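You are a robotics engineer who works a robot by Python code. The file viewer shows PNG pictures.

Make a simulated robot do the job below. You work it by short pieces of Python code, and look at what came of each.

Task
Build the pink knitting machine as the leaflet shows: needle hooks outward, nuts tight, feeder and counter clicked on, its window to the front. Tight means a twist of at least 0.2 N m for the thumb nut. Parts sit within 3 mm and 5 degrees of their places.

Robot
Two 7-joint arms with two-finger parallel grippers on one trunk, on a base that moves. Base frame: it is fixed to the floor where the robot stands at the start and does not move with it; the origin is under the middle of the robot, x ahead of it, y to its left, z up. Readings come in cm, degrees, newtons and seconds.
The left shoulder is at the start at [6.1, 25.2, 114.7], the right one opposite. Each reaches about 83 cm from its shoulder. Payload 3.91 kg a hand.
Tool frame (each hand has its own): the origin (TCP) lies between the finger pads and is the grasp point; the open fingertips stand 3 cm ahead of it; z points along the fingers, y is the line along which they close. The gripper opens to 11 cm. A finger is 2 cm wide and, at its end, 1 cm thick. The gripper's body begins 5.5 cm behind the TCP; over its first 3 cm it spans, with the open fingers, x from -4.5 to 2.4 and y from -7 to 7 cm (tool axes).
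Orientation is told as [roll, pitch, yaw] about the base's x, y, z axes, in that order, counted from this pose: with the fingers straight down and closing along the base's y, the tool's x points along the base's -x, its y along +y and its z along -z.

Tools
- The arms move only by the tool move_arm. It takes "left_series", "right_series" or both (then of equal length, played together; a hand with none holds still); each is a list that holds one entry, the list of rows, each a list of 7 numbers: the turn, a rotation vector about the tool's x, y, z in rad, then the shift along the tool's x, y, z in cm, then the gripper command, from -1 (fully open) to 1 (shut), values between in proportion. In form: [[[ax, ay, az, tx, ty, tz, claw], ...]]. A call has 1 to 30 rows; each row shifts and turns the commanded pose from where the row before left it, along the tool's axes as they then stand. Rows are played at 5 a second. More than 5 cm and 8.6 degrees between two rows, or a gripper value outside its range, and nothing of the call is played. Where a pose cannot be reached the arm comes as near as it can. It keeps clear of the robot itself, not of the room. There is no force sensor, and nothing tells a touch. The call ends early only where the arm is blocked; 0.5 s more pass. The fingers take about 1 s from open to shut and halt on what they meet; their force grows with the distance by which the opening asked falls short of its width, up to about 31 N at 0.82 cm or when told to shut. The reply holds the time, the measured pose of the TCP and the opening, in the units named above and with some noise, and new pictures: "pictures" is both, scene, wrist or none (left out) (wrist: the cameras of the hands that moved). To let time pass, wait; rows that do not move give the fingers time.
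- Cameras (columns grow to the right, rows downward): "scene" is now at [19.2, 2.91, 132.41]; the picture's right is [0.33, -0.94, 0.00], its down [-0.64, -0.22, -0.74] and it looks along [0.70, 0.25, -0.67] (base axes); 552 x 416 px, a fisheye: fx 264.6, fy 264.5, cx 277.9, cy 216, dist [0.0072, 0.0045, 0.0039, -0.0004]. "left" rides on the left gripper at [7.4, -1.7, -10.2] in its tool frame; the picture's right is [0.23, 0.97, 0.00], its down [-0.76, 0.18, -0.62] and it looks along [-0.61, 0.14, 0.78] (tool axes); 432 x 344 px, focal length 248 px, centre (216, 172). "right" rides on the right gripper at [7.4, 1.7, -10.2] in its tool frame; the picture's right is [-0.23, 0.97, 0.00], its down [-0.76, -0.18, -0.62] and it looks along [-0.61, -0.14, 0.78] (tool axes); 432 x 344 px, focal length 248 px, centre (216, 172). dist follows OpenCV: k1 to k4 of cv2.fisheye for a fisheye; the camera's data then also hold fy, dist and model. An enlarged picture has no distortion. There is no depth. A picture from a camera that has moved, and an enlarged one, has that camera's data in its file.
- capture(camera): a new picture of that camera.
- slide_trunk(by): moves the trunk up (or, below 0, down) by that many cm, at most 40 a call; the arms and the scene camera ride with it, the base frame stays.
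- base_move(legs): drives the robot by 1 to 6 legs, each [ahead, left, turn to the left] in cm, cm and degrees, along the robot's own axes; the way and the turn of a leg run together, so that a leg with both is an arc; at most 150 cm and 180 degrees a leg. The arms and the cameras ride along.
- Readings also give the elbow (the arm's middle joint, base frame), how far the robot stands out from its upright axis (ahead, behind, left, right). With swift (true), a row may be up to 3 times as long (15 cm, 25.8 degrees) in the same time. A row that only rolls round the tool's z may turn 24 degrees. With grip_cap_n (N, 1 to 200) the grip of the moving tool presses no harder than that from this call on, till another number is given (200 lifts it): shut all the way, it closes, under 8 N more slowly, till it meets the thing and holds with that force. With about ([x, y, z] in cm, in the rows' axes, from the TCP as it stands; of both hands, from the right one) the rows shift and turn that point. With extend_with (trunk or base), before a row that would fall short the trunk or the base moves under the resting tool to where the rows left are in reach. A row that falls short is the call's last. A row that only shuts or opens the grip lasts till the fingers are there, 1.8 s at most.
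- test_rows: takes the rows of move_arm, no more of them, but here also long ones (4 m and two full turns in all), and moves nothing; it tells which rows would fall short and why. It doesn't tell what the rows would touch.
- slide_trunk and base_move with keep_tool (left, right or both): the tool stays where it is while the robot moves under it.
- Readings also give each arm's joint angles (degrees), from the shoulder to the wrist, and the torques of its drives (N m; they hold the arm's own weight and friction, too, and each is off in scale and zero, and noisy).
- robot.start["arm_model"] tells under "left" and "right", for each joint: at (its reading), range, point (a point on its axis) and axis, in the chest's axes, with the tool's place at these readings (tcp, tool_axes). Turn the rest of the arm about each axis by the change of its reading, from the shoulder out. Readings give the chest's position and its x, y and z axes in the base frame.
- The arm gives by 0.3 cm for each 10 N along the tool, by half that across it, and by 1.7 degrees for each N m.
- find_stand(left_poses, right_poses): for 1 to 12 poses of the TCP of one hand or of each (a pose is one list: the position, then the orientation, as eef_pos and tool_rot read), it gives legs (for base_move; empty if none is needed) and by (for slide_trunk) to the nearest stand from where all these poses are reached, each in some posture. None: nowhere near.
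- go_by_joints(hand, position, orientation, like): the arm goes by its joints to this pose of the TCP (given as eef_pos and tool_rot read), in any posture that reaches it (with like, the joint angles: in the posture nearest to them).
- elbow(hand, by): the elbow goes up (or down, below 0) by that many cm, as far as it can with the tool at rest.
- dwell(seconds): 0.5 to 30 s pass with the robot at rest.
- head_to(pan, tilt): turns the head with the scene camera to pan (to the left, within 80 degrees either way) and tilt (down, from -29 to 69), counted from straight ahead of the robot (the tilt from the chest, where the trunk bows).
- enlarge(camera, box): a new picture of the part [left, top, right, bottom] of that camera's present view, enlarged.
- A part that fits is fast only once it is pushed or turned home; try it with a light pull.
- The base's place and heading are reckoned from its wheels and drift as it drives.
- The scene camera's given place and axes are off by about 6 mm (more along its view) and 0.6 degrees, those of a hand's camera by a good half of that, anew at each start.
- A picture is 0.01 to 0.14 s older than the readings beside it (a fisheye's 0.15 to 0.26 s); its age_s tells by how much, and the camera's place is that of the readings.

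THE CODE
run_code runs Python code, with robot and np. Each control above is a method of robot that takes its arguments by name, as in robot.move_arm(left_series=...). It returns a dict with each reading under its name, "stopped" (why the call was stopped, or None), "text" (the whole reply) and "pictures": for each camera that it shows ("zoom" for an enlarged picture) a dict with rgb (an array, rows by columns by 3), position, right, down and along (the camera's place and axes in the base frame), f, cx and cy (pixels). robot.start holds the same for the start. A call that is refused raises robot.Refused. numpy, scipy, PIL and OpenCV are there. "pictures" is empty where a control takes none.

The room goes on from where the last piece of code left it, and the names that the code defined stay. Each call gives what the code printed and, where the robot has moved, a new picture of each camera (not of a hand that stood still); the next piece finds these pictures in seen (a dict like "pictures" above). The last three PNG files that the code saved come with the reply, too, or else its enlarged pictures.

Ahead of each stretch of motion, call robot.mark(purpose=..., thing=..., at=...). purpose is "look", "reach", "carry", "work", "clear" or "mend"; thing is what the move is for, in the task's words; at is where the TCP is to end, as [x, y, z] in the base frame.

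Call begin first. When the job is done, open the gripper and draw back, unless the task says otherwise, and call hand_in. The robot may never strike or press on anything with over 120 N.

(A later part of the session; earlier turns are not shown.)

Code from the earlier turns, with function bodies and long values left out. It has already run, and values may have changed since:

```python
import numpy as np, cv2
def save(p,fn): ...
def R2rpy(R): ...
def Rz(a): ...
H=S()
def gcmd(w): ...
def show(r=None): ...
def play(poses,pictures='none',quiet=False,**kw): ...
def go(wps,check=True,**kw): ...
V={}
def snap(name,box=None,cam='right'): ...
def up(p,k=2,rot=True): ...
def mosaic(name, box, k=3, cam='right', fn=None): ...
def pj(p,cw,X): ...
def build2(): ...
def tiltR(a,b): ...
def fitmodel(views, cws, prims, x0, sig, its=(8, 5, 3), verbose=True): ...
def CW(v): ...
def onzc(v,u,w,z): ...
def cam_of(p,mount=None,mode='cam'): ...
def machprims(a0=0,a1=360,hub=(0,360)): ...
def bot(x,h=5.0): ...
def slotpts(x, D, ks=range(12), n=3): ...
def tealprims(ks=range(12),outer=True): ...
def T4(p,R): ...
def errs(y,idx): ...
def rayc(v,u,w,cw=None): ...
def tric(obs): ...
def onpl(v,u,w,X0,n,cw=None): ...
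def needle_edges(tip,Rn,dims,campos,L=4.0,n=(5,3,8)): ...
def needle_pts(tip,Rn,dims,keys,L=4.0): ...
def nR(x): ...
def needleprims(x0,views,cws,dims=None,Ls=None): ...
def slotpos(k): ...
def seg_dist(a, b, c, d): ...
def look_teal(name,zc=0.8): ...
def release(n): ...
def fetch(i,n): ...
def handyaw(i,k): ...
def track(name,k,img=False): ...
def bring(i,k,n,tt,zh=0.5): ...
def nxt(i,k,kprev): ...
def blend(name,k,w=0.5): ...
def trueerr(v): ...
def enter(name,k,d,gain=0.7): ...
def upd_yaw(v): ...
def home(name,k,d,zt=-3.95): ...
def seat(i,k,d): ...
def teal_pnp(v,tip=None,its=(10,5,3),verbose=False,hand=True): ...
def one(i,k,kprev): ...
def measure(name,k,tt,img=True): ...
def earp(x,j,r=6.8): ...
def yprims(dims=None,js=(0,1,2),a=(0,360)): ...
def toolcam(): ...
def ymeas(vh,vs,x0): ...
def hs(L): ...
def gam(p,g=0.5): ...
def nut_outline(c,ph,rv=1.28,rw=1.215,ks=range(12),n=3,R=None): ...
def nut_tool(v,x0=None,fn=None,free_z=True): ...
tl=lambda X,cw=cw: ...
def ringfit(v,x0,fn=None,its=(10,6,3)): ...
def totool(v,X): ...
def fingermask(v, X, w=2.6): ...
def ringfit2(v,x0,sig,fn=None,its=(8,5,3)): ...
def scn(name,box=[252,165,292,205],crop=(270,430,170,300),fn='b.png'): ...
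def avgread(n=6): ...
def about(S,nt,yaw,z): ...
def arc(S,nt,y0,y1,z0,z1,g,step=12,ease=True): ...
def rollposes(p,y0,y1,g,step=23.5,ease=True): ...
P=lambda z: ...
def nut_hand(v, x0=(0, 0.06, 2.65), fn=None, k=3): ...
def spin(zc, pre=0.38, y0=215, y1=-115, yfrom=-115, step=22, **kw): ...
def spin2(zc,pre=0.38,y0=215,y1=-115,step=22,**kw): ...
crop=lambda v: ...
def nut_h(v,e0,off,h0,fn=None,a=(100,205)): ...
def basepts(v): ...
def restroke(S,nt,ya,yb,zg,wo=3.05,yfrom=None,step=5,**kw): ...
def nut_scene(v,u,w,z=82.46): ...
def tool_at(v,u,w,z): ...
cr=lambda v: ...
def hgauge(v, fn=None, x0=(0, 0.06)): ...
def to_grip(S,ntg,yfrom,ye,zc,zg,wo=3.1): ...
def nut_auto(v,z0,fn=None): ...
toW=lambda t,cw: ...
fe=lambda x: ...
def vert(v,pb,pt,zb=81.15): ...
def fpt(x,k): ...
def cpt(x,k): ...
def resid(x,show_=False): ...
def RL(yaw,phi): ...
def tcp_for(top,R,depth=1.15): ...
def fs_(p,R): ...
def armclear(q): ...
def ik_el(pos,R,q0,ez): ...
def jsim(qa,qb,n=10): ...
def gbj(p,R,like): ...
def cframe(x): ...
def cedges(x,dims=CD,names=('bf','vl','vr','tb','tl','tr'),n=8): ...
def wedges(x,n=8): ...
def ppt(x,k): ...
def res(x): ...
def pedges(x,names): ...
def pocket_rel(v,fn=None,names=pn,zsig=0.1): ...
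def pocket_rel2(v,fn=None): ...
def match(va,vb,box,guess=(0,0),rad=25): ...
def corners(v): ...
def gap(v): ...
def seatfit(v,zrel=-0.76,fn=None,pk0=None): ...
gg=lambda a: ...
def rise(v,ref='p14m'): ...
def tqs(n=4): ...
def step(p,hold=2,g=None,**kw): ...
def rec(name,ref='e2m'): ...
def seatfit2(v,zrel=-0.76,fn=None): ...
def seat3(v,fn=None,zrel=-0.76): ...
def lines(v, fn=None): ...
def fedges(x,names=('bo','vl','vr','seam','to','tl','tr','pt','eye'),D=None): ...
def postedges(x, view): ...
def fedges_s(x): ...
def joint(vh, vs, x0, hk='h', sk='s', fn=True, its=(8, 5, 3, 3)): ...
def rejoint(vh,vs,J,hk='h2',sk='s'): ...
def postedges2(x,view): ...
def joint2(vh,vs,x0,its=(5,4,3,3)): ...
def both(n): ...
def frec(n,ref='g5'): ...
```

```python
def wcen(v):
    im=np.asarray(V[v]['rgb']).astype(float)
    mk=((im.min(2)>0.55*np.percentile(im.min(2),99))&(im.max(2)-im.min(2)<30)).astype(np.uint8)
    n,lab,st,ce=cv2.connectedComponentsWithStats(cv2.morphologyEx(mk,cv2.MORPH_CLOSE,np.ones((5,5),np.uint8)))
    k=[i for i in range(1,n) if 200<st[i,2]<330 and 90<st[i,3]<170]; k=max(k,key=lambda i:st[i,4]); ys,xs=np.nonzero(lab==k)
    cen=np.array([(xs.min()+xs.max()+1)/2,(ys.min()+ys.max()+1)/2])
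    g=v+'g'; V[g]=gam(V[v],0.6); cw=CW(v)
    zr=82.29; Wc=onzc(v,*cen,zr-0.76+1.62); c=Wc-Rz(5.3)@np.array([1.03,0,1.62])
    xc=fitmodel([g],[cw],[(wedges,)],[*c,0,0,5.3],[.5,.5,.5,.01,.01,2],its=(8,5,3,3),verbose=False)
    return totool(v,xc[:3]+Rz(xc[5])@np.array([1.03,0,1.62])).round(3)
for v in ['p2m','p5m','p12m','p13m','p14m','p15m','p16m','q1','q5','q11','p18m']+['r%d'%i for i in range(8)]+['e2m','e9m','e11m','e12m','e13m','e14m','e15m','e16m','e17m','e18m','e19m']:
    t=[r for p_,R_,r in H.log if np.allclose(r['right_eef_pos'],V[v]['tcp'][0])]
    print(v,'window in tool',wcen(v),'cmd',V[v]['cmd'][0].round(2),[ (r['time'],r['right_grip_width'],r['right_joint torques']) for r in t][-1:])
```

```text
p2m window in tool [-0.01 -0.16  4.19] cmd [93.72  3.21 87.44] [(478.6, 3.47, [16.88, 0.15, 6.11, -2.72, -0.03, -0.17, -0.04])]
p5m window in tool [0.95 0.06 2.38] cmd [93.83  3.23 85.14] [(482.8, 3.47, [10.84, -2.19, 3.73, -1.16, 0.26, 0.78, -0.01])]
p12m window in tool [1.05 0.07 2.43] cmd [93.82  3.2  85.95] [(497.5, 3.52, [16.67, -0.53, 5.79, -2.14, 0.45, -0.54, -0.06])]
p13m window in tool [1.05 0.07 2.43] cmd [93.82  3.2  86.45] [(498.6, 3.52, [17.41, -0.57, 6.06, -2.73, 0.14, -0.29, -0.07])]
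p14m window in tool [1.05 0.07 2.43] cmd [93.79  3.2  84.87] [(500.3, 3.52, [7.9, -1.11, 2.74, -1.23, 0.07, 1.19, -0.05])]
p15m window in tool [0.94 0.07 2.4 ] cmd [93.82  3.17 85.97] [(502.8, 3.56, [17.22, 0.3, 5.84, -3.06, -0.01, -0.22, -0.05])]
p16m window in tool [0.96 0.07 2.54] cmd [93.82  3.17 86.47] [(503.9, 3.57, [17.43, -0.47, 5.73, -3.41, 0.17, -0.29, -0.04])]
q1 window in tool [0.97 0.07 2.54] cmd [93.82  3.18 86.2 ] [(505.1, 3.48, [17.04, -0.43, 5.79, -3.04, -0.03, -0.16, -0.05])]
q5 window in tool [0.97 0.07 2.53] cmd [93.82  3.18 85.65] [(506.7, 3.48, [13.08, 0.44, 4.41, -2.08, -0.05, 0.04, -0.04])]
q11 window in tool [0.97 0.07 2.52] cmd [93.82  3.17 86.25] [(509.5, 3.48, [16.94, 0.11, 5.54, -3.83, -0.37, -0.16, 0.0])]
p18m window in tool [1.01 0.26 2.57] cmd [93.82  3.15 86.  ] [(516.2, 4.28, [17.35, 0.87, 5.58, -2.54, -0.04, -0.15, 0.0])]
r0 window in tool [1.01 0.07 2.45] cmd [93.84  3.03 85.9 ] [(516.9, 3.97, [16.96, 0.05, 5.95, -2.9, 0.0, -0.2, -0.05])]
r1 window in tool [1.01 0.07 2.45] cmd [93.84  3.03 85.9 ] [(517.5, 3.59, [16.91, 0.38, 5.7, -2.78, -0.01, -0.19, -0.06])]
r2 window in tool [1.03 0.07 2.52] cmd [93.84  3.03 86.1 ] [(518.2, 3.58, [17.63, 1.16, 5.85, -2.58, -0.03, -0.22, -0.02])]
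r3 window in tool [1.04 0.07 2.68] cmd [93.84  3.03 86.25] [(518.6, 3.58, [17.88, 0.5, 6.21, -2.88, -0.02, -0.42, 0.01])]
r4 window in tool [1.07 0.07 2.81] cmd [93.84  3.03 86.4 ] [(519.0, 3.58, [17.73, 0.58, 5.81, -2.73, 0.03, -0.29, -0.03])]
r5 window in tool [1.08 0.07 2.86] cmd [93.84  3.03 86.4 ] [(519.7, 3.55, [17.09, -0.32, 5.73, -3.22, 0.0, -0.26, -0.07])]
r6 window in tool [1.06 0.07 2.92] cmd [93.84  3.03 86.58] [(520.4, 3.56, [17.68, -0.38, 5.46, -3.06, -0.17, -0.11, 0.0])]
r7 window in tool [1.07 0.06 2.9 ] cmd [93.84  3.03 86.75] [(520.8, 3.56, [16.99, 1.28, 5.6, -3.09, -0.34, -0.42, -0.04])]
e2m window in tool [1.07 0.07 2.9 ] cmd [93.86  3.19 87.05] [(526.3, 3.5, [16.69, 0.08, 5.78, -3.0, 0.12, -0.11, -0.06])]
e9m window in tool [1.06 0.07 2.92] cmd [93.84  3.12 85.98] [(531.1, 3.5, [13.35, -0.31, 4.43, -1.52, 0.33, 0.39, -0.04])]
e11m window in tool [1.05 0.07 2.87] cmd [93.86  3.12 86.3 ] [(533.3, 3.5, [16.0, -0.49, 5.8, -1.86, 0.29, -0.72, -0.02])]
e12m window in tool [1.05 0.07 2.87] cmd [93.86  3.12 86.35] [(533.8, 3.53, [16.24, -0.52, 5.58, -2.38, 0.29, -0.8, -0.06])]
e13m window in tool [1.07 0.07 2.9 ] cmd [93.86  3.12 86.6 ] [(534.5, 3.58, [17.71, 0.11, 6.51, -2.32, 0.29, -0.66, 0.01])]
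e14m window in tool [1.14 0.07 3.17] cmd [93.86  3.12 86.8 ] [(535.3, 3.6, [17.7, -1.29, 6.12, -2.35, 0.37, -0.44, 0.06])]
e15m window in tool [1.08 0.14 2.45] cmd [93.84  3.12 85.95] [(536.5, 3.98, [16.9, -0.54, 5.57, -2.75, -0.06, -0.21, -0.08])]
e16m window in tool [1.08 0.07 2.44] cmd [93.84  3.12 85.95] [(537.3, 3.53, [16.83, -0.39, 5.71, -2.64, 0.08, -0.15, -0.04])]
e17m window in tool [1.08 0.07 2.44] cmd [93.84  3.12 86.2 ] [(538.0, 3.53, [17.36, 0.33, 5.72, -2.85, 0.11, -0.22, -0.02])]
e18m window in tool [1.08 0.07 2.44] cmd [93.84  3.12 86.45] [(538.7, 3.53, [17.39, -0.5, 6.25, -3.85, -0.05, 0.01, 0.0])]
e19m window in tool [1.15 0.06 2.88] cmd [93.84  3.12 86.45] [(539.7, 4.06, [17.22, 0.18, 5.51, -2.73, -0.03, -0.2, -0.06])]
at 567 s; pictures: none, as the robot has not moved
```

```python
robot.mark(purpose='work',thing='feeder',at=[86.13,-6.40,94.8])
play([(H.pos,H.R,gcmd(2.2))],quiet=True,grip_cap_n=200)
go([dict(p=[86.13,-6.40,95.5],v=1.5)],quiet=True)
play([(H.pos,H.R,gcmd(0.1))],quiet=True); show(); both('g16')
import shutil; shutil.copy('a.png','b.png')
go([dict(p=[86.13,-6.40,93.75],v=0.5)],quiet=True); step(H.pos,hold=1); show(); both('g17')
```

```text
t 569.0 pos [86.01 -6.5  95.48] rot [0.0, 0.1, 95.5] grip 0.0 | err [-0.12 -0.1  -0.02] [-0.1  -0.01  0.1 ]
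   q [126.3, 86.2, -102.8, 87.9, 90.7, -88.1, -66.2] elbow [57.88, -19.0, 115.36] tq [9.84, -2.54, 8.74, -0.83, 0.07, 0.05, -0.06] 
t 570.7 pos [86.14 -6.46 94.77] rot [-0.4, 0.2, 95.4] grip 0.0 | err [ 0.01 -0.06  1.02] [-0.16 -0.42  0.  ]
   q [125.0, 85.9, -102.8, 87.6, 90.6, -86.5, -66.3] elbow [57.76, -18.83, 115.54] tq [2.09, -3.62, 1.14, 0.44, 0.56, 0.62, -0.04]
at 571 s; pictures: scene, right, b.png, tmp.png, a.png
```

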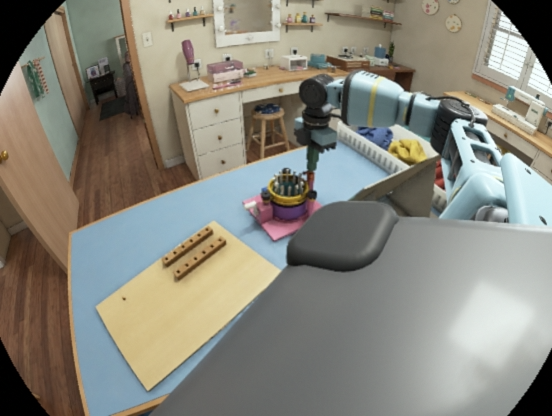

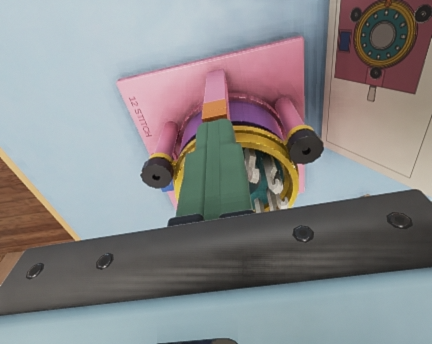

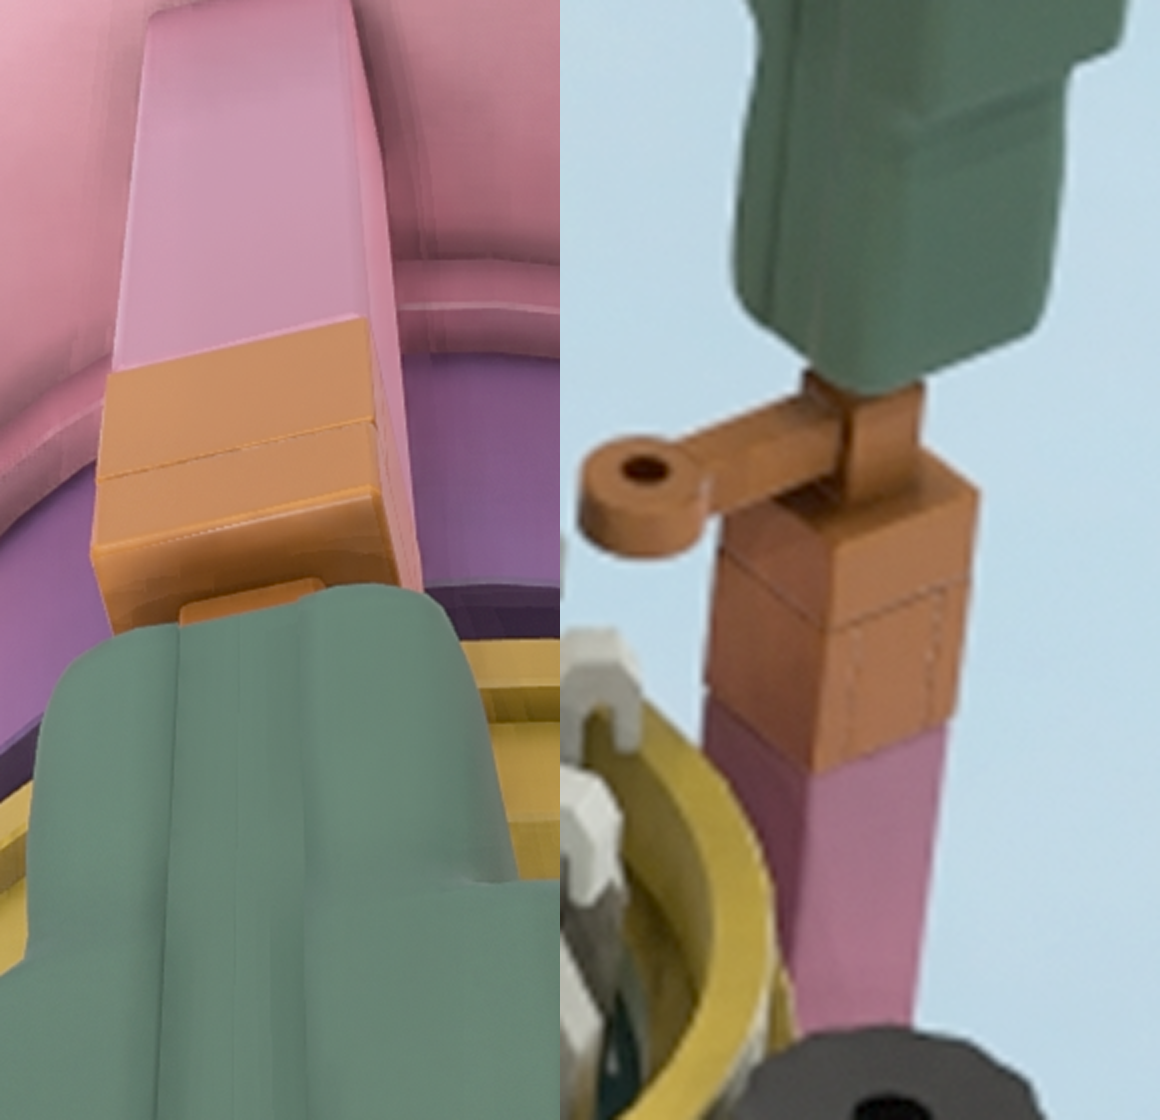

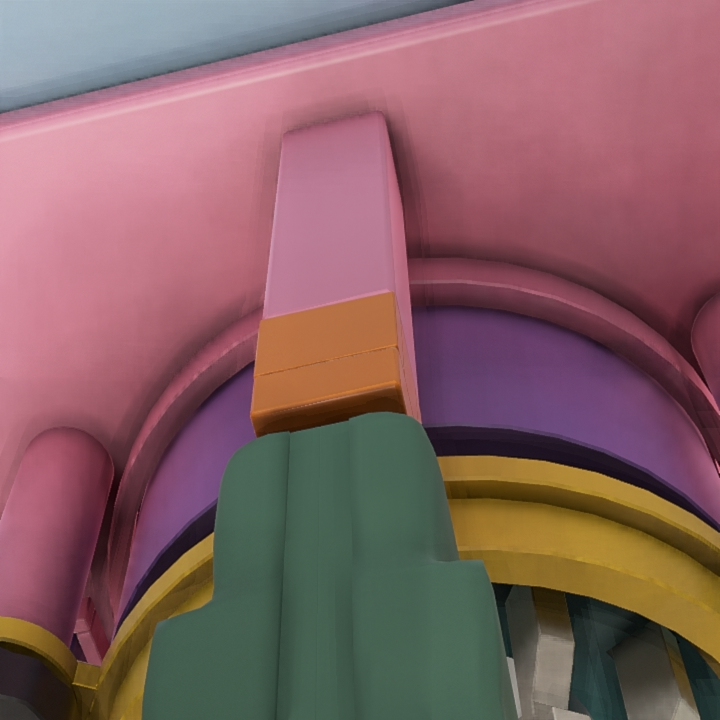

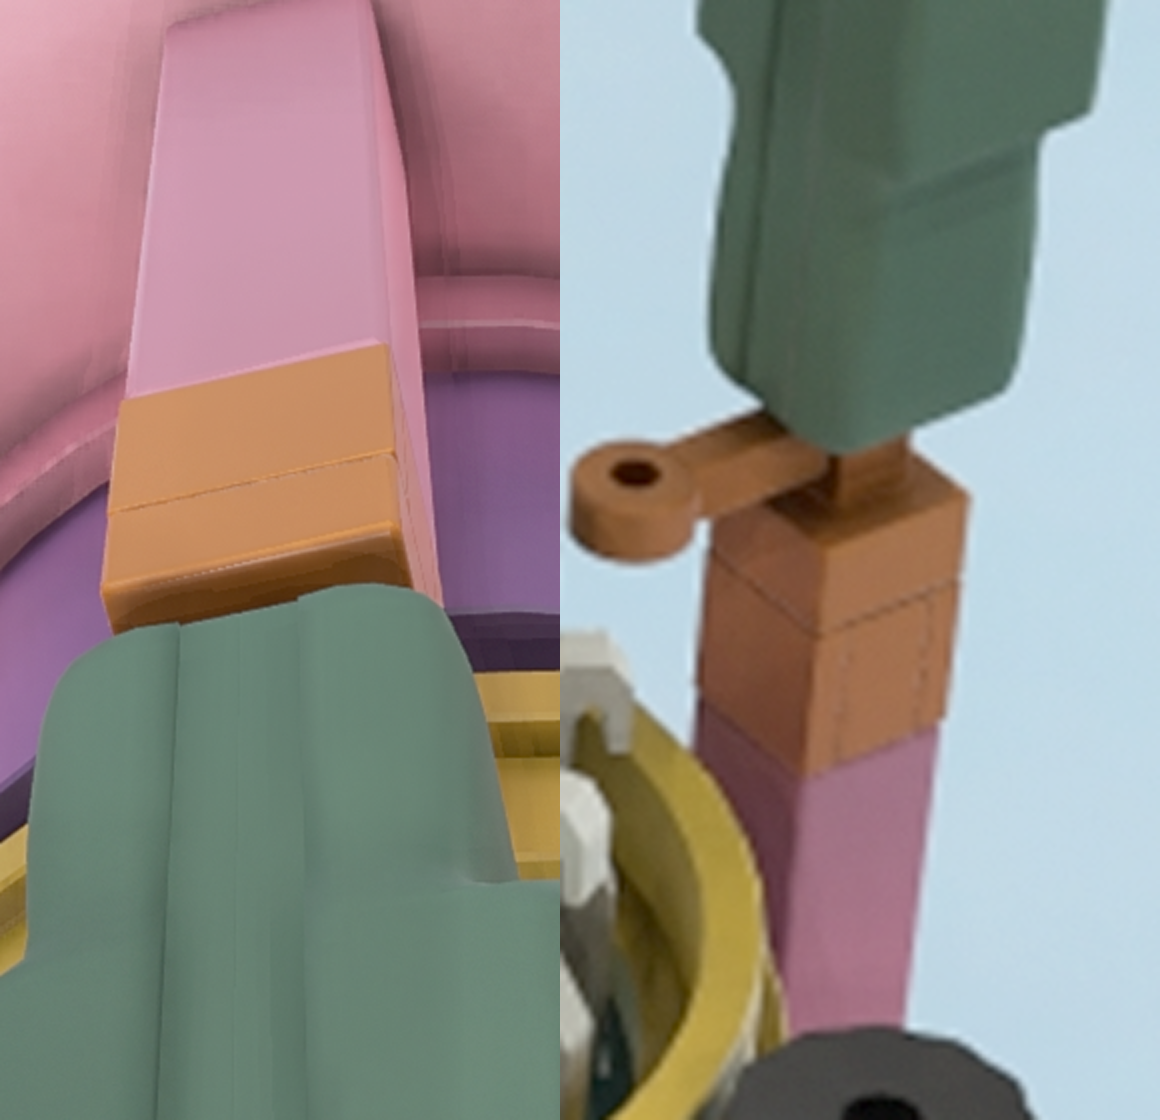

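```python
robot.mark(purpose='clear',thing='feeder',at=[86.5,-9.0,106])
go([dict(p=[86.13,-6.40,96.5],v=1.5),dict(p=[86.5,-9.0,106.0],g=-1.0,v=3)])
print(armclear(np.array(H.last['right_joint angles'],float))[0])
mosaic('z1m',[120,50,310,210],6)
mosaic('z1s',[244,155,334,242],12,cam='scene') if False else save(up(snap('z1s',[244,155,334,245],'scene'),2,False),'b.png')
```

```text
t 572.6 pos [ 86.73  -9.16 106.06] rot [-0.2, 0.0, 95.5] grip 10.94 | err [ 0.23 -0.16  0.06] [ 0.02 -0.2   0.1 ]
   q [132.3, 84.7, -91.2, 81.0, 89.0, -105.5, -71.8] elbow [58.45, -18.37, 116.63] tq [9.34, -4.1, 8.68, -0.02, -0.12, -0.05, 0.04] 
10.422980858287124
at 573 s; pictures: scene, right, z1m.png, b.png
```

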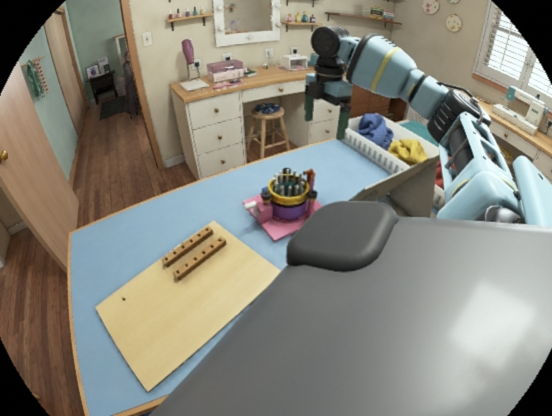

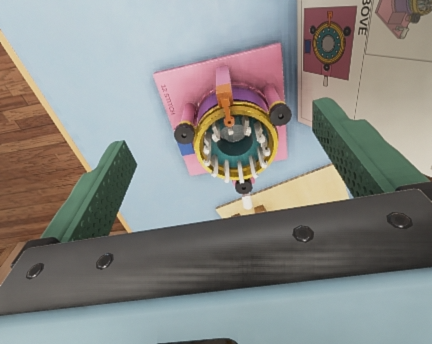

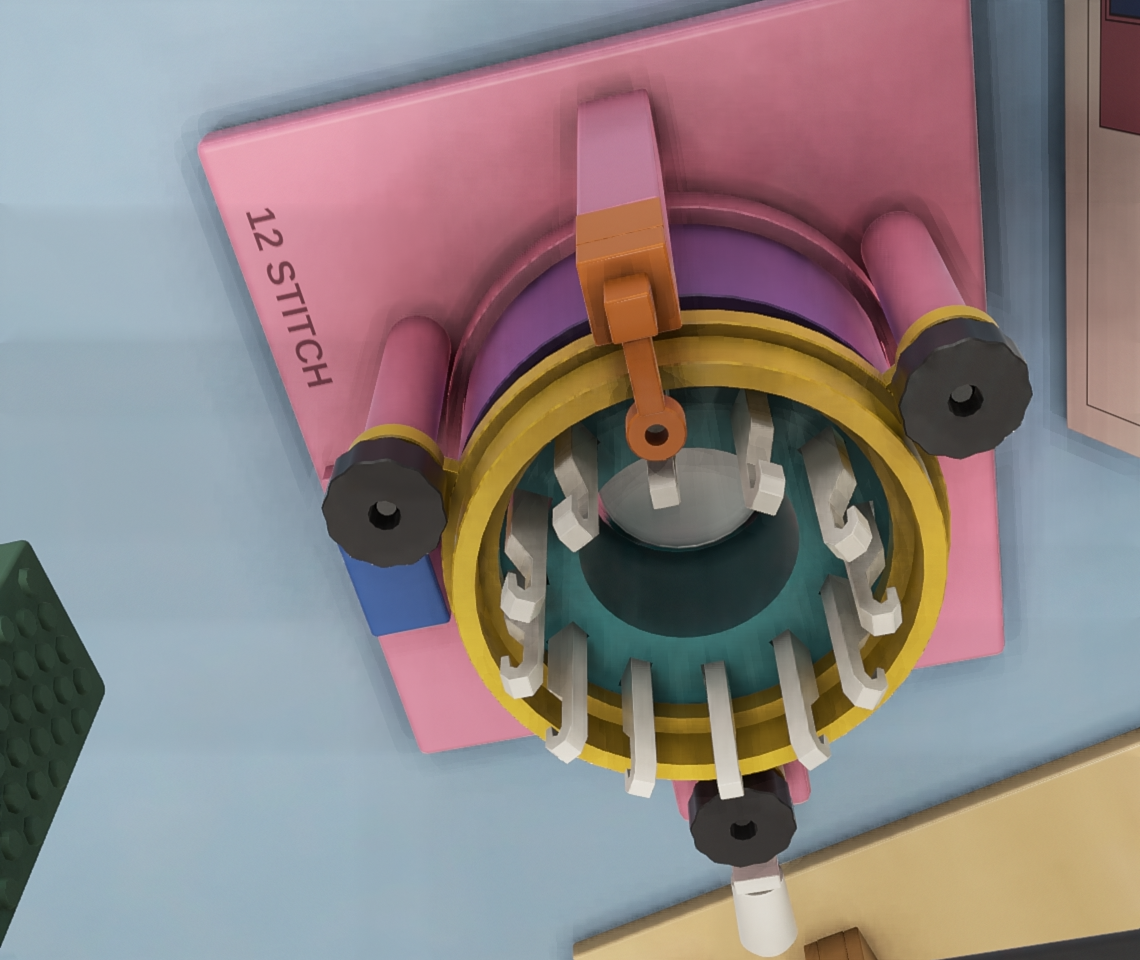

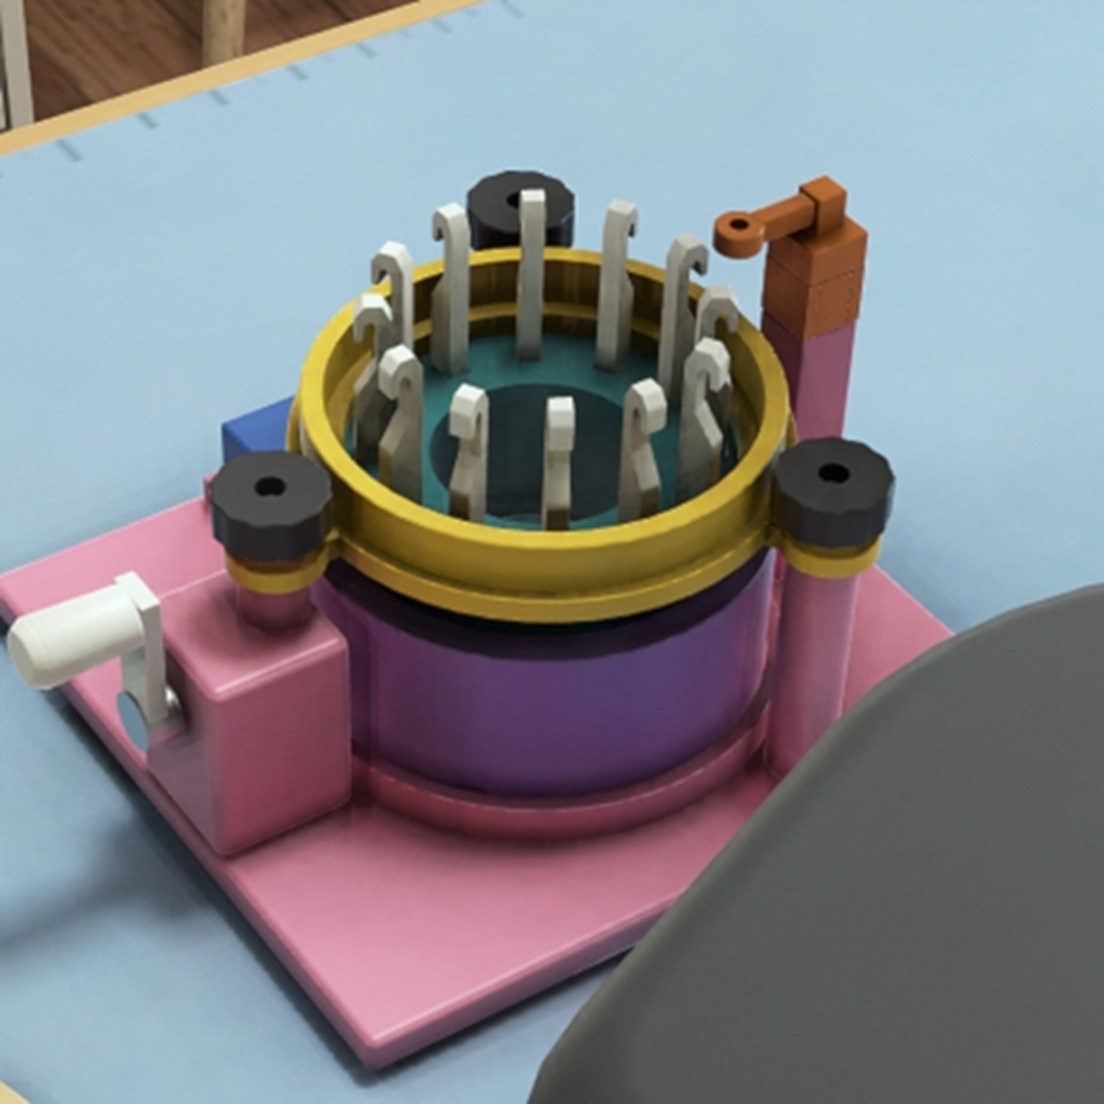

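```python
a=np.asarray(snap('zA',[256,188,276,208],'scene')['rgb']); b=np.asarray(snap('zB',[302,187,322,207],'scene')['rgb']); save(np.hstack([a,b]),'a.png')
for p_,R_,r in H.log:
    if r['time']>285 and r['time']<458 and 2.2<r['right_grip_width']<2.7: print(r['time'],np.round(p_,2),'cmd yaw',round(R2rpy(R_)[2],1),'yaw',r['right_tool_rot'][2],r['right_grip_width'],'j7',r['right_joint torques'][6])
z=[r['right_joint torques'][6] for p_,R_,r in H.log if r['right_grip_width']>2.9]; print('free j7',np.mean(z).round(3),np.std(z).round(3),len(z))
```

```text
307.8 [84.7   7.94 91.9 ] cmd yaw -62.0 yaw -62.1 2.47 j7 -0.07
308.9 [84.77  7.96 91.9 ] cmd yaw -78.0 yaw -77.6 2.4 j7 0.19
310.5 [84.85  7.97 91.9 ] cmd yaw -94.0 yaw -93.7 2.4 j7 0.22
311.6 [84.92  7.95 91.9 ] cmd yaw -109.0 yaw -108.6 2.4 j7 0.24
315.6 [84.92  7.87 91.9 ] cmd yaw -109.0 yaw -108.8 2.5 j7 0.09
318.2 [84.89  7.88 91.9 ] cmd yaw -100.5 yaw -99.7 2.5 j7 0.23
318.9 [84.92  7.87 91.9 ] cmd yaw -108.5 yaw -108.3 2.51 j7 0.16
325.8 [79.62 40.84 84.62] cmd yaw -53.5 yaw -53.6 2.51 j7 0.0
330.3 [91.58 -1.94 95.15] cmd yaw -7.0 yaw -6.9 2.51 j7 -0.06
331.3 [91.41 -1.88 93.15] cmd yaw -7.0 yaw -6.9 2.51 j7 0.03
332.7 [91.41 -1.88 92.3 ] cmd yaw -7.0 yaw -6.9 2.51 j7 -0.02
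334.7 [91.45 -1.82 91.94] cmd yaw -43.0 yaw -43.1 2.5 j7 0.03
372.9 [91.81 -2.01 91.95] cmd yaw -18.0 yaw -18.2 2.39 j7 0.05
373.9 [91.76 -2.11 91.95] cmd yaw -35.0 yaw -35.3 2.39 j7 -0.01
374.8 [91.69 -2.19 91.95] cmd yaw -52.0 yaw -52.1 2.39 j7 0.02
378.8 [91.79 -2.06 91.95] cmd yaw -26.0 yaw -26.2 2.48 j7 0.08
380.0 [91.68 -2.2  91.95] cmd yaw -53.0 yaw -52.8 2.48 j7 0.14
384.1 [91.78 -1.97 91.95] cmd yaw -17.0 yaw -16.8 2.37 j7 0.22
385.0 [91.73 -2.07 91.95] cmd yaw -35.0 yaw -34.4 2.37 j7 0.2
386.0 [91.65 -2.16 91.95] cmd yaw -53.0 yaw -52.7 2.37 j7 0.31
390.2 [91.71 -2.14 91.95] cmd yaw -50.0 yaw -49.8 2.42 j7 0.29
398.5 [78.08 44.72 84.66] cmd yaw 53.0 yaw 52.8 2.5 j7 -0.04
403.0 [79.83 -3.07 95.2 ] cmd yaw 53.0 yaw 52.8 2.5 j7 -0.05
404.1 [79.65 -2.92 93.15] cmd yaw 53.0 yaw 52.8 2.5 j7 -0.02
405.4 [79.66 -2.95 92.3 ] cmd yaw 53.0 yaw 52.8 2.5 j7 -0.03
407.6 [79.65 -2.94 91.88] cmd yaw 17.0 yaw 16.8 2.5 j7 0.0
450.0 [79.4  -3.14 91.8 ] cmd yaw 35.0 yaw 34.9 2.47 j7 0.18
451.2 [79.35 -3.03 91.8 ] cmd yaw 10.0 yaw 9.9 2.47 j7 0.2
455.2 [79.4  -3.14 91.8 ] cmd yaw 35.0 yaw 35.2 2.38 j7 0.24
456.3 [79.35 -3.03 91.8 ] cmd yaw 10.0 yaw 10.1 2.38 j7 0.33
free j7 -0.036 0.041 101
at 573 s; pictures: a.png
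```

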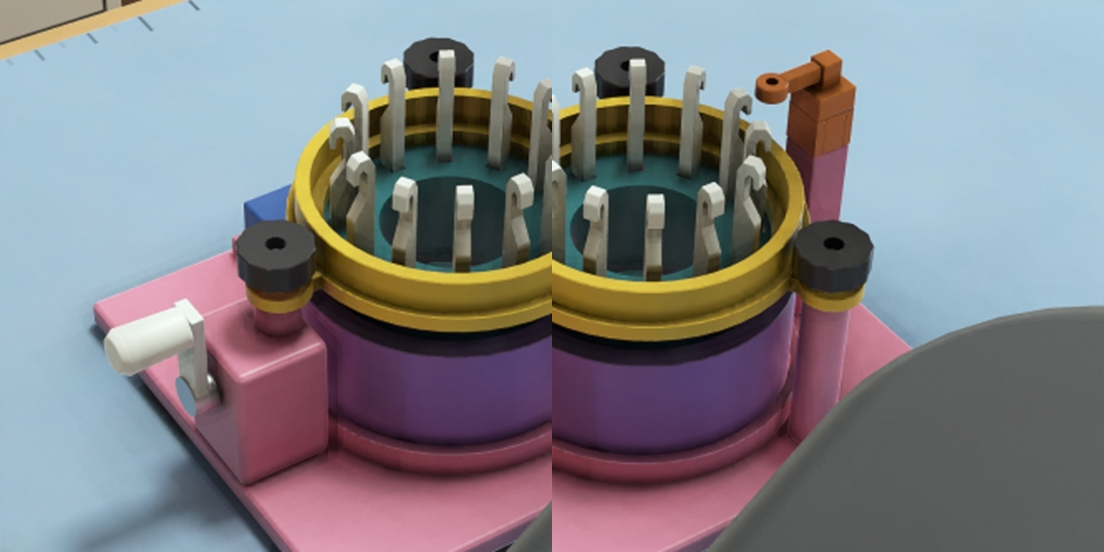

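```python
for p_,R_,r in H.log:
    if 303<r['time']<322 or 383<r['time']<392: print(r['time'],np.round(p_,2),'cmd yaw',round(R2rpy(R_)[2],1),'yaw',r['right_tool_rot'][2],r['right_grip_width'],'tq',r['right_joint torques'])
ims=[]
for v in ['A16z','A17z','A18z','A19z','A20z']:
    print(v,V[v]['cmd'][0].round(2),round(R2rpy(V[v]['cmd'][1])[2],1),[ (r['time'],r['right_grip_width']) for p_,R_,r in H.log if np.allclose(r['right_eef_pos'],V[v]['tcp'][0])]); ims.append(np.asarray(gam(V[v],0.5)['rgb']))
save(np.vstack([np.hstack(ims[:3]),np.hstack(ims[3:]+[ims[0]*0])]),'a.png')
```

```text
303.8 [84.75  7.68 92.22] cmd yaw -115.0 yaw -115.1 0.29 tq [9.12, 3.09, 6.01, -0.44, -0.11, 0.02, 0.01]
306.4 [84.62  7.92 91.9 ] cmd yaw -62.0 yaw -62.1 3.04 tq [12.0, 3.86, 8.85, -0.14, -0.06, 0.06, -0.03]
307.8 [84.7   7.94 91.9 ] cmd yaw -62.0 yaw -62.1 2.47 tq [12.44, 2.86, 9.07, 0.2, -0.03, 0.09, -0.07]
308.9 [84.77  7.96 91.9 ] cmd yaw -78.0 yaw -77.6 2.4 tq [13.39, 2.34, 10.33, -0.2, -0.33, 1.11, 0.19]
310.5 [84.85  7.97 91.9 ] cmd yaw -94.0 yaw -93.7 2.4 tq [14.06, 1.93, 9.48, -1.21, -0.36, 0.99, 0.22]
311.6 [84.92  7.95 91.9 ] cmd yaw -109.0 yaw -108.6 2.4 tq [13.13, 2.17, 9.8, -0.39, -0.18, 1.1, 0.24]
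315.6 [84.92  7.87 91.9 ] cmd yaw -109.0 yaw -108.8 2.5 tq [14.0, 2.89, 10.58, -1.06, -0.63, 0.45, 0.09]
318.2 [84.89  7.88 91.9 ] cmd yaw -100.5 yaw -99.7 2.5 tq [12.51, 2.71, 9.5, -1.55, -0.85, 0.85, 0.23]
318.9 [84.92  7.87 91.9 ] cmd yaw -108.5 yaw -108.3 2.51 tq [12.14, 3.5, 9.05, -0.95, -0.54, 0.44, 0.16]
320.4 [84.92  7.96 93.31] cmd yaw -107.1 yaw -107.2 3.24 tq [12.73, 3.48, 8.63, -0.34, -0.07, 0.01, -0.05]
384.1 [91.78 -1.97 91.95] cmd yaw -17.0 yaw -16.8 2.37 tq [12.6, 1.39, 7.72, 1.05, 0.85, 0.11, 0.22]
385.0 [91.73 -2.07 91.95] cmd yaw -35.0 yaw -34.4 2.37 tq [12.85, 1.87, 8.77, 0.16, 0.68, -0.16, 0.2]
386.0 [91.65 -2.16 91.95] cmd yaw -53.0 yaw -52.7 2.37 tq [11.71, 2.42, 8.35, -0.34, 0.27, 0.14, 0.31]
390.2 [91.71 -2.14 91.95] cmd yaw -50.0 yaw -49.8 2.42 tq [12.81, 3.92, 8.4, -0.14, 0.12, 0.35, 0.29]
391.9 [91.79 -2.19 93.22] cmd yaw -48.3 yaw -48.4 3.31 tq [12.45, 4.0, 8.01, 0.26, 0.0, 0.02, -0.06]
A16z [84.85  7.97 91.9 ] -94.0 [(310.5, 2.4)]
A17z [84.92  7.95 91.9 ] -109.0 [(311.6, 2.4)]
A18z [84.92  7.87 91.9 ] -109.0 [(315.6, 2.5)]
A19z [84.89  7.88 91.9 ] -100.5 [(318.2, 2.5)]
A20z [84.92  7.87 91.9 ] -108.5 [(318.9, 2.51)]
at 573 s; pictures: a.png
```

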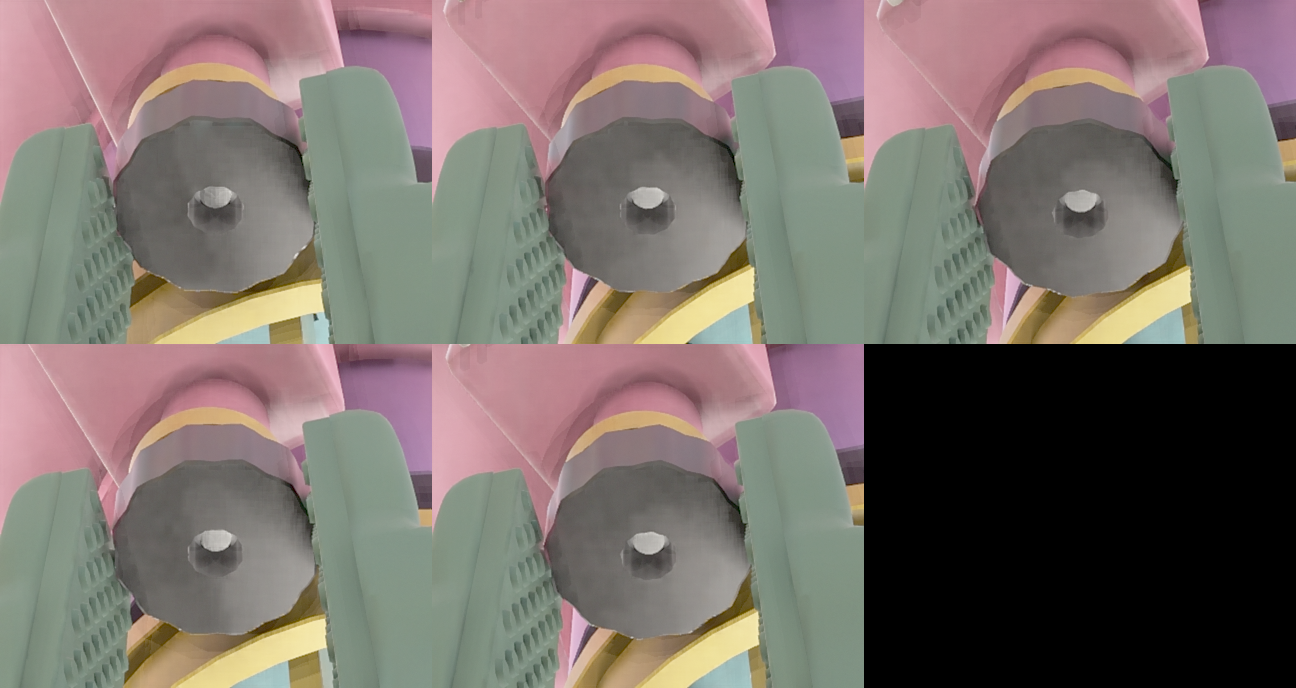

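```python
L_=[(r['time'],r['right_joint angles'][6],r['right_joint torques'][6],r['right_grip_width'],p_) for p_,R_,r in H.log if 'right_joint torques' in r]
up_,dn_,st_=[],[],[]
for a,b in zip(L_[:-1],L_[1:]):
    nutgrip=2.2<b[3]<2.7 and b[4][2]<92.5 and b[4][1]<12; spin=b[3]<0.35 and b[0]>280
    if nutgrip or spin: continue
    d=b[1]-a[1]; (up_ if d>3 else dn_ if d<-3 else st_).append(b[2])
for n,x in (('j7 rose',up_),('j7 fell',dn_),('still',st_)): print(n,len(x),np.mean(x).round(3),np.std(x).round(3))
print([(round(a[0]),round(b[1]-a[1]),b[2]) for a,b in zip(L_[:-1],L_[1:]) if 307<b[0]<319])
sp=[b[2] for a,b in zip(L_[:-1],L_[1:]) if b[3]<0.35 and b[0]>270 and b[0]<450]; print('spin',len(sp),np.mean(sp).round(3),np.std(sp).round(3))
# the nut's own angle in the world, from its 12 lobes
def lobes(v):
    cw=CW(v); im=np.asarray(gam(V[v],0.5)['rgb']).astype(np.float32).mean(2)
    best=None
    c0=onzc(v,216,211,89.7)
    def f(x):
        a=np.radians(np.arange(-200,160,3.)); return a
    return c0
for v in ['A16z','A17z','A18z','A19z','A20z']:
    cw=CW(v); c0=onzc(v,216 if v!='A18z' else 217,212,89.7); print(v,c0.round(2))
    g=np.linspace(-1.6,1.6,480); X,Y=np.meshgrid(g,-g); Pw=np.c_[c0[0]+X.ravel(),c0[1]+Y.ravel(),np.full(X.size,89.7)]
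    uv=pj(V[v],cw,Pw).astype(np.float32)-0.5; V[v+'top']=cv2.remap(np.asarray(gam(V[v],0.5)['rgb']),uv[:,0].reshape(X.shape),uv[:,1].reshape(X.shape),cv2.INTER_CUBIC)
save(np.vstack([np.hstack([V[v+'top'] for v in ['A16z','A17z','A18z']]),np.hstack([V[v+'top'] for v in ['A19z','A20z','A20z']])]),'a.png')
```

```text
j7 rose 23 -0.026 0.038
j7 fell 30 -0.032 0.035
still 190 -0.036 0.042
[(306, 0, -0.07), (308, 15, 0.19), (309, 16, 0.22), (310, 15, 0.24), (312, 0, 0.09), (316, -10, 0.23), (318, 9, 0.16)]
spin 26 -0.019 0.042
A16z [84.94  7.56 89.7 ]
A17z [84.88  7.62 89.7 ]
A18z [84.95  7.7  89.7 ]
A19z [84.77  7.49 89.7 ]
A20z [84.79  7.54 89.7 ]
at 573 s; pictures: a.png
```

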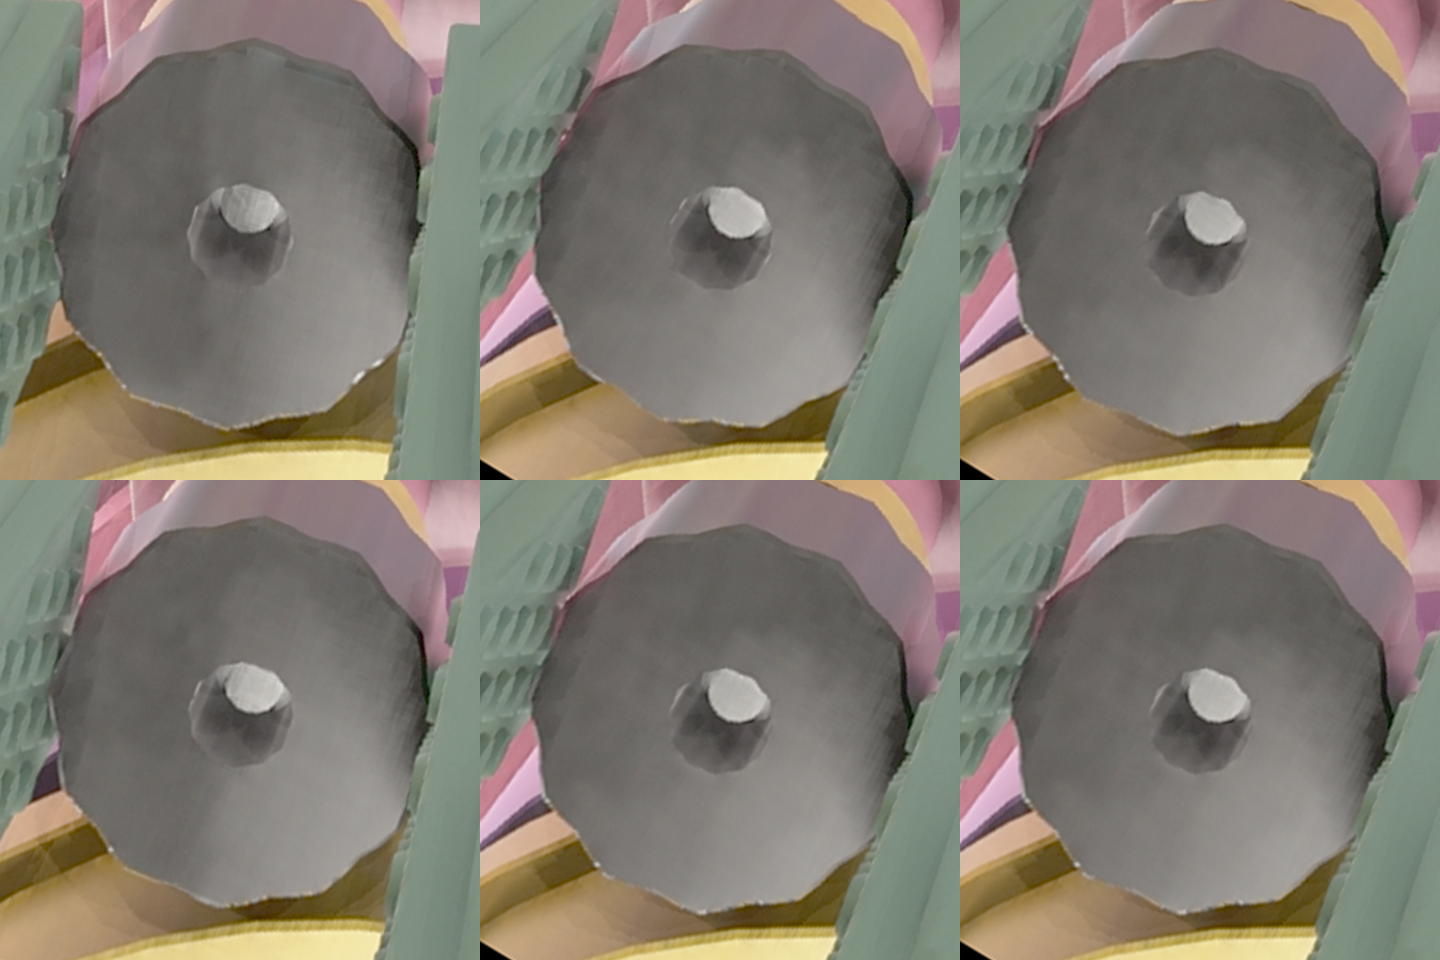

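```python
v='z1m'; cw=CW(v)
tips=[(665,497),(767,502),(852,547),(883,622),(869,698),(813,757),(732,789),(641,787),(566,750),(519,688),(519,609),(578,537)]
Pn=np.array([onzc(v,u,w,92.0) for u,w in tips])
A_=np.c_[2*Pn[:,0],2*Pn[:,1],np.ones(12)]; s=np.linalg.lstsq(A_,(Pn[:,:2]**2).sum(1),rcond=None)[0]; c=s[:2]
d=Pn[:,:2]-c; print('centre',c.round(2),'radii',np.linalg.norm(d,axis=1).round(2)); az=np.degrees(np.arctan2(d[:,1],d[:,0])); print('steps',((np.diff(np.r_[az,az[0]])+180)%360-180).round(1))
p=snap('zf',None,'scene'); 
ref=[k for k in V if V[k].get('cam')=='scene' and np.asarray(V[k]['rgb']).shape[:2]==(416,552)]; print(ref[:10])
save(up(p,2,False),'b.png')
save(up(snap('zg',[252,158,328,234],'scene'),2,False),'a.png')
```

```text
centre [85.54  0.89] radii [3.69 3.66 3.76 3.69 3.73 3.71 3.69 3.69 3.67 3.75 3.76 3.66]
steps [-30.2 -30.6 -29.7 -29.5 -29.1 -29.6 -31.  -30.2 -29.6 -30.  -31.4 -29. ]
Traceback (most recent call last):
  File "code256", line 7, in <module>
    ref=[k for k in V if V[k].get('cam')=='scene' and np.asarray(V[k]['rgb']).shape[:2]==(416,552)]; print(ref[:10])
                         ^^^^^^^^
AttributeError: 'numpy.ndarray' object has no attribute 'get'
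at 573 s; pictures: none, as the robot has not moved
```

```python
p=snap('zf',None,'scene'); save(up(p,2,False),'b.png')
save(up(snap('zg',[244,155,336,247],'scene'),2,False),'a.png')
show()
```

```text
t 572.6 pos [ 86.73  -9.16 106.06] rot [-0.2, 0.0, 95.5] grip 10.94 | err [ 0.23 -0.16  0.06] [ 0.02 -0.2   0.1 ]
   q [132.3, 84.7, -91.2, 81.0, 89.0, -105.5, -71.8] elbow [58.45, -18.37, 116.63] tq [9.34, -4.1, 8.68, -0.02, -0.12, -0.05, 0.04]
at 573 s; pictures: b.png, a.png
```

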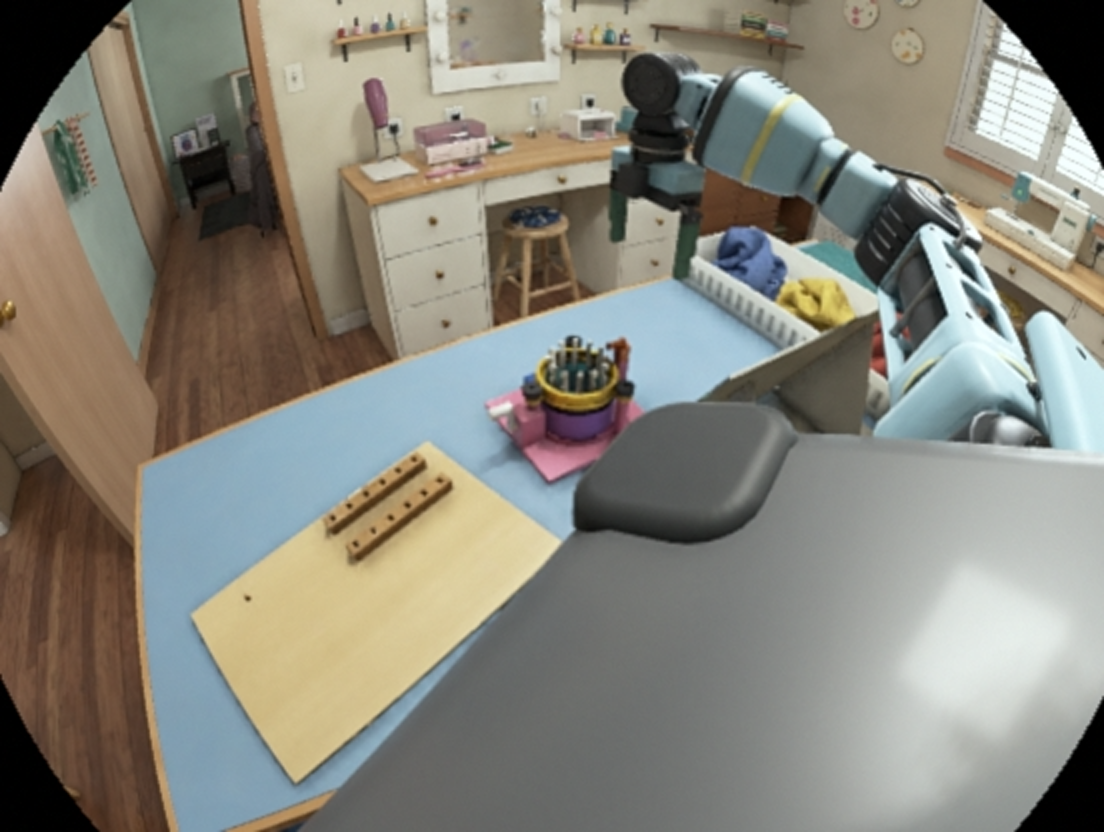

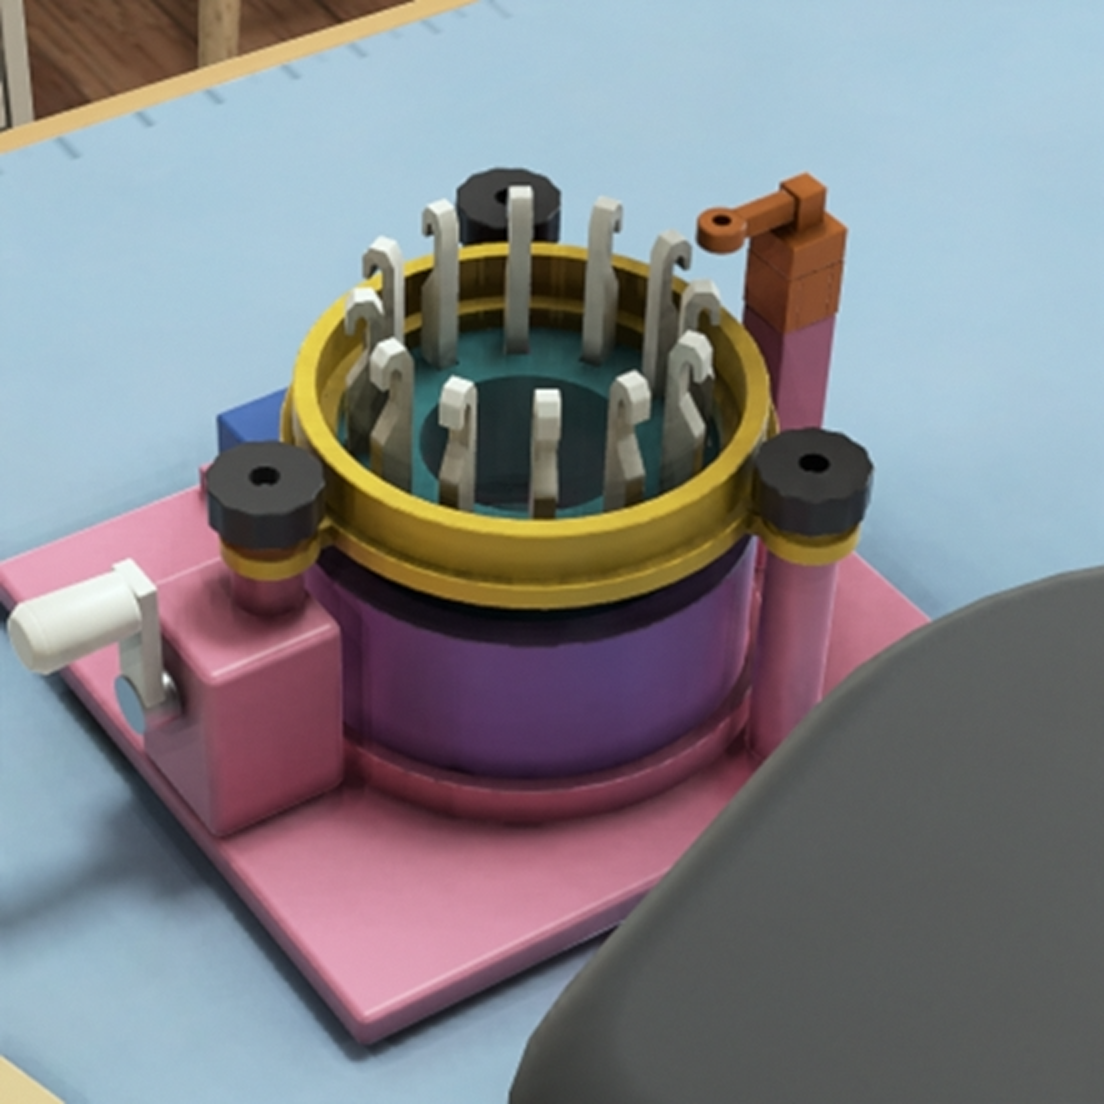

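Request:
hand_in()

```text
Handed in.
```

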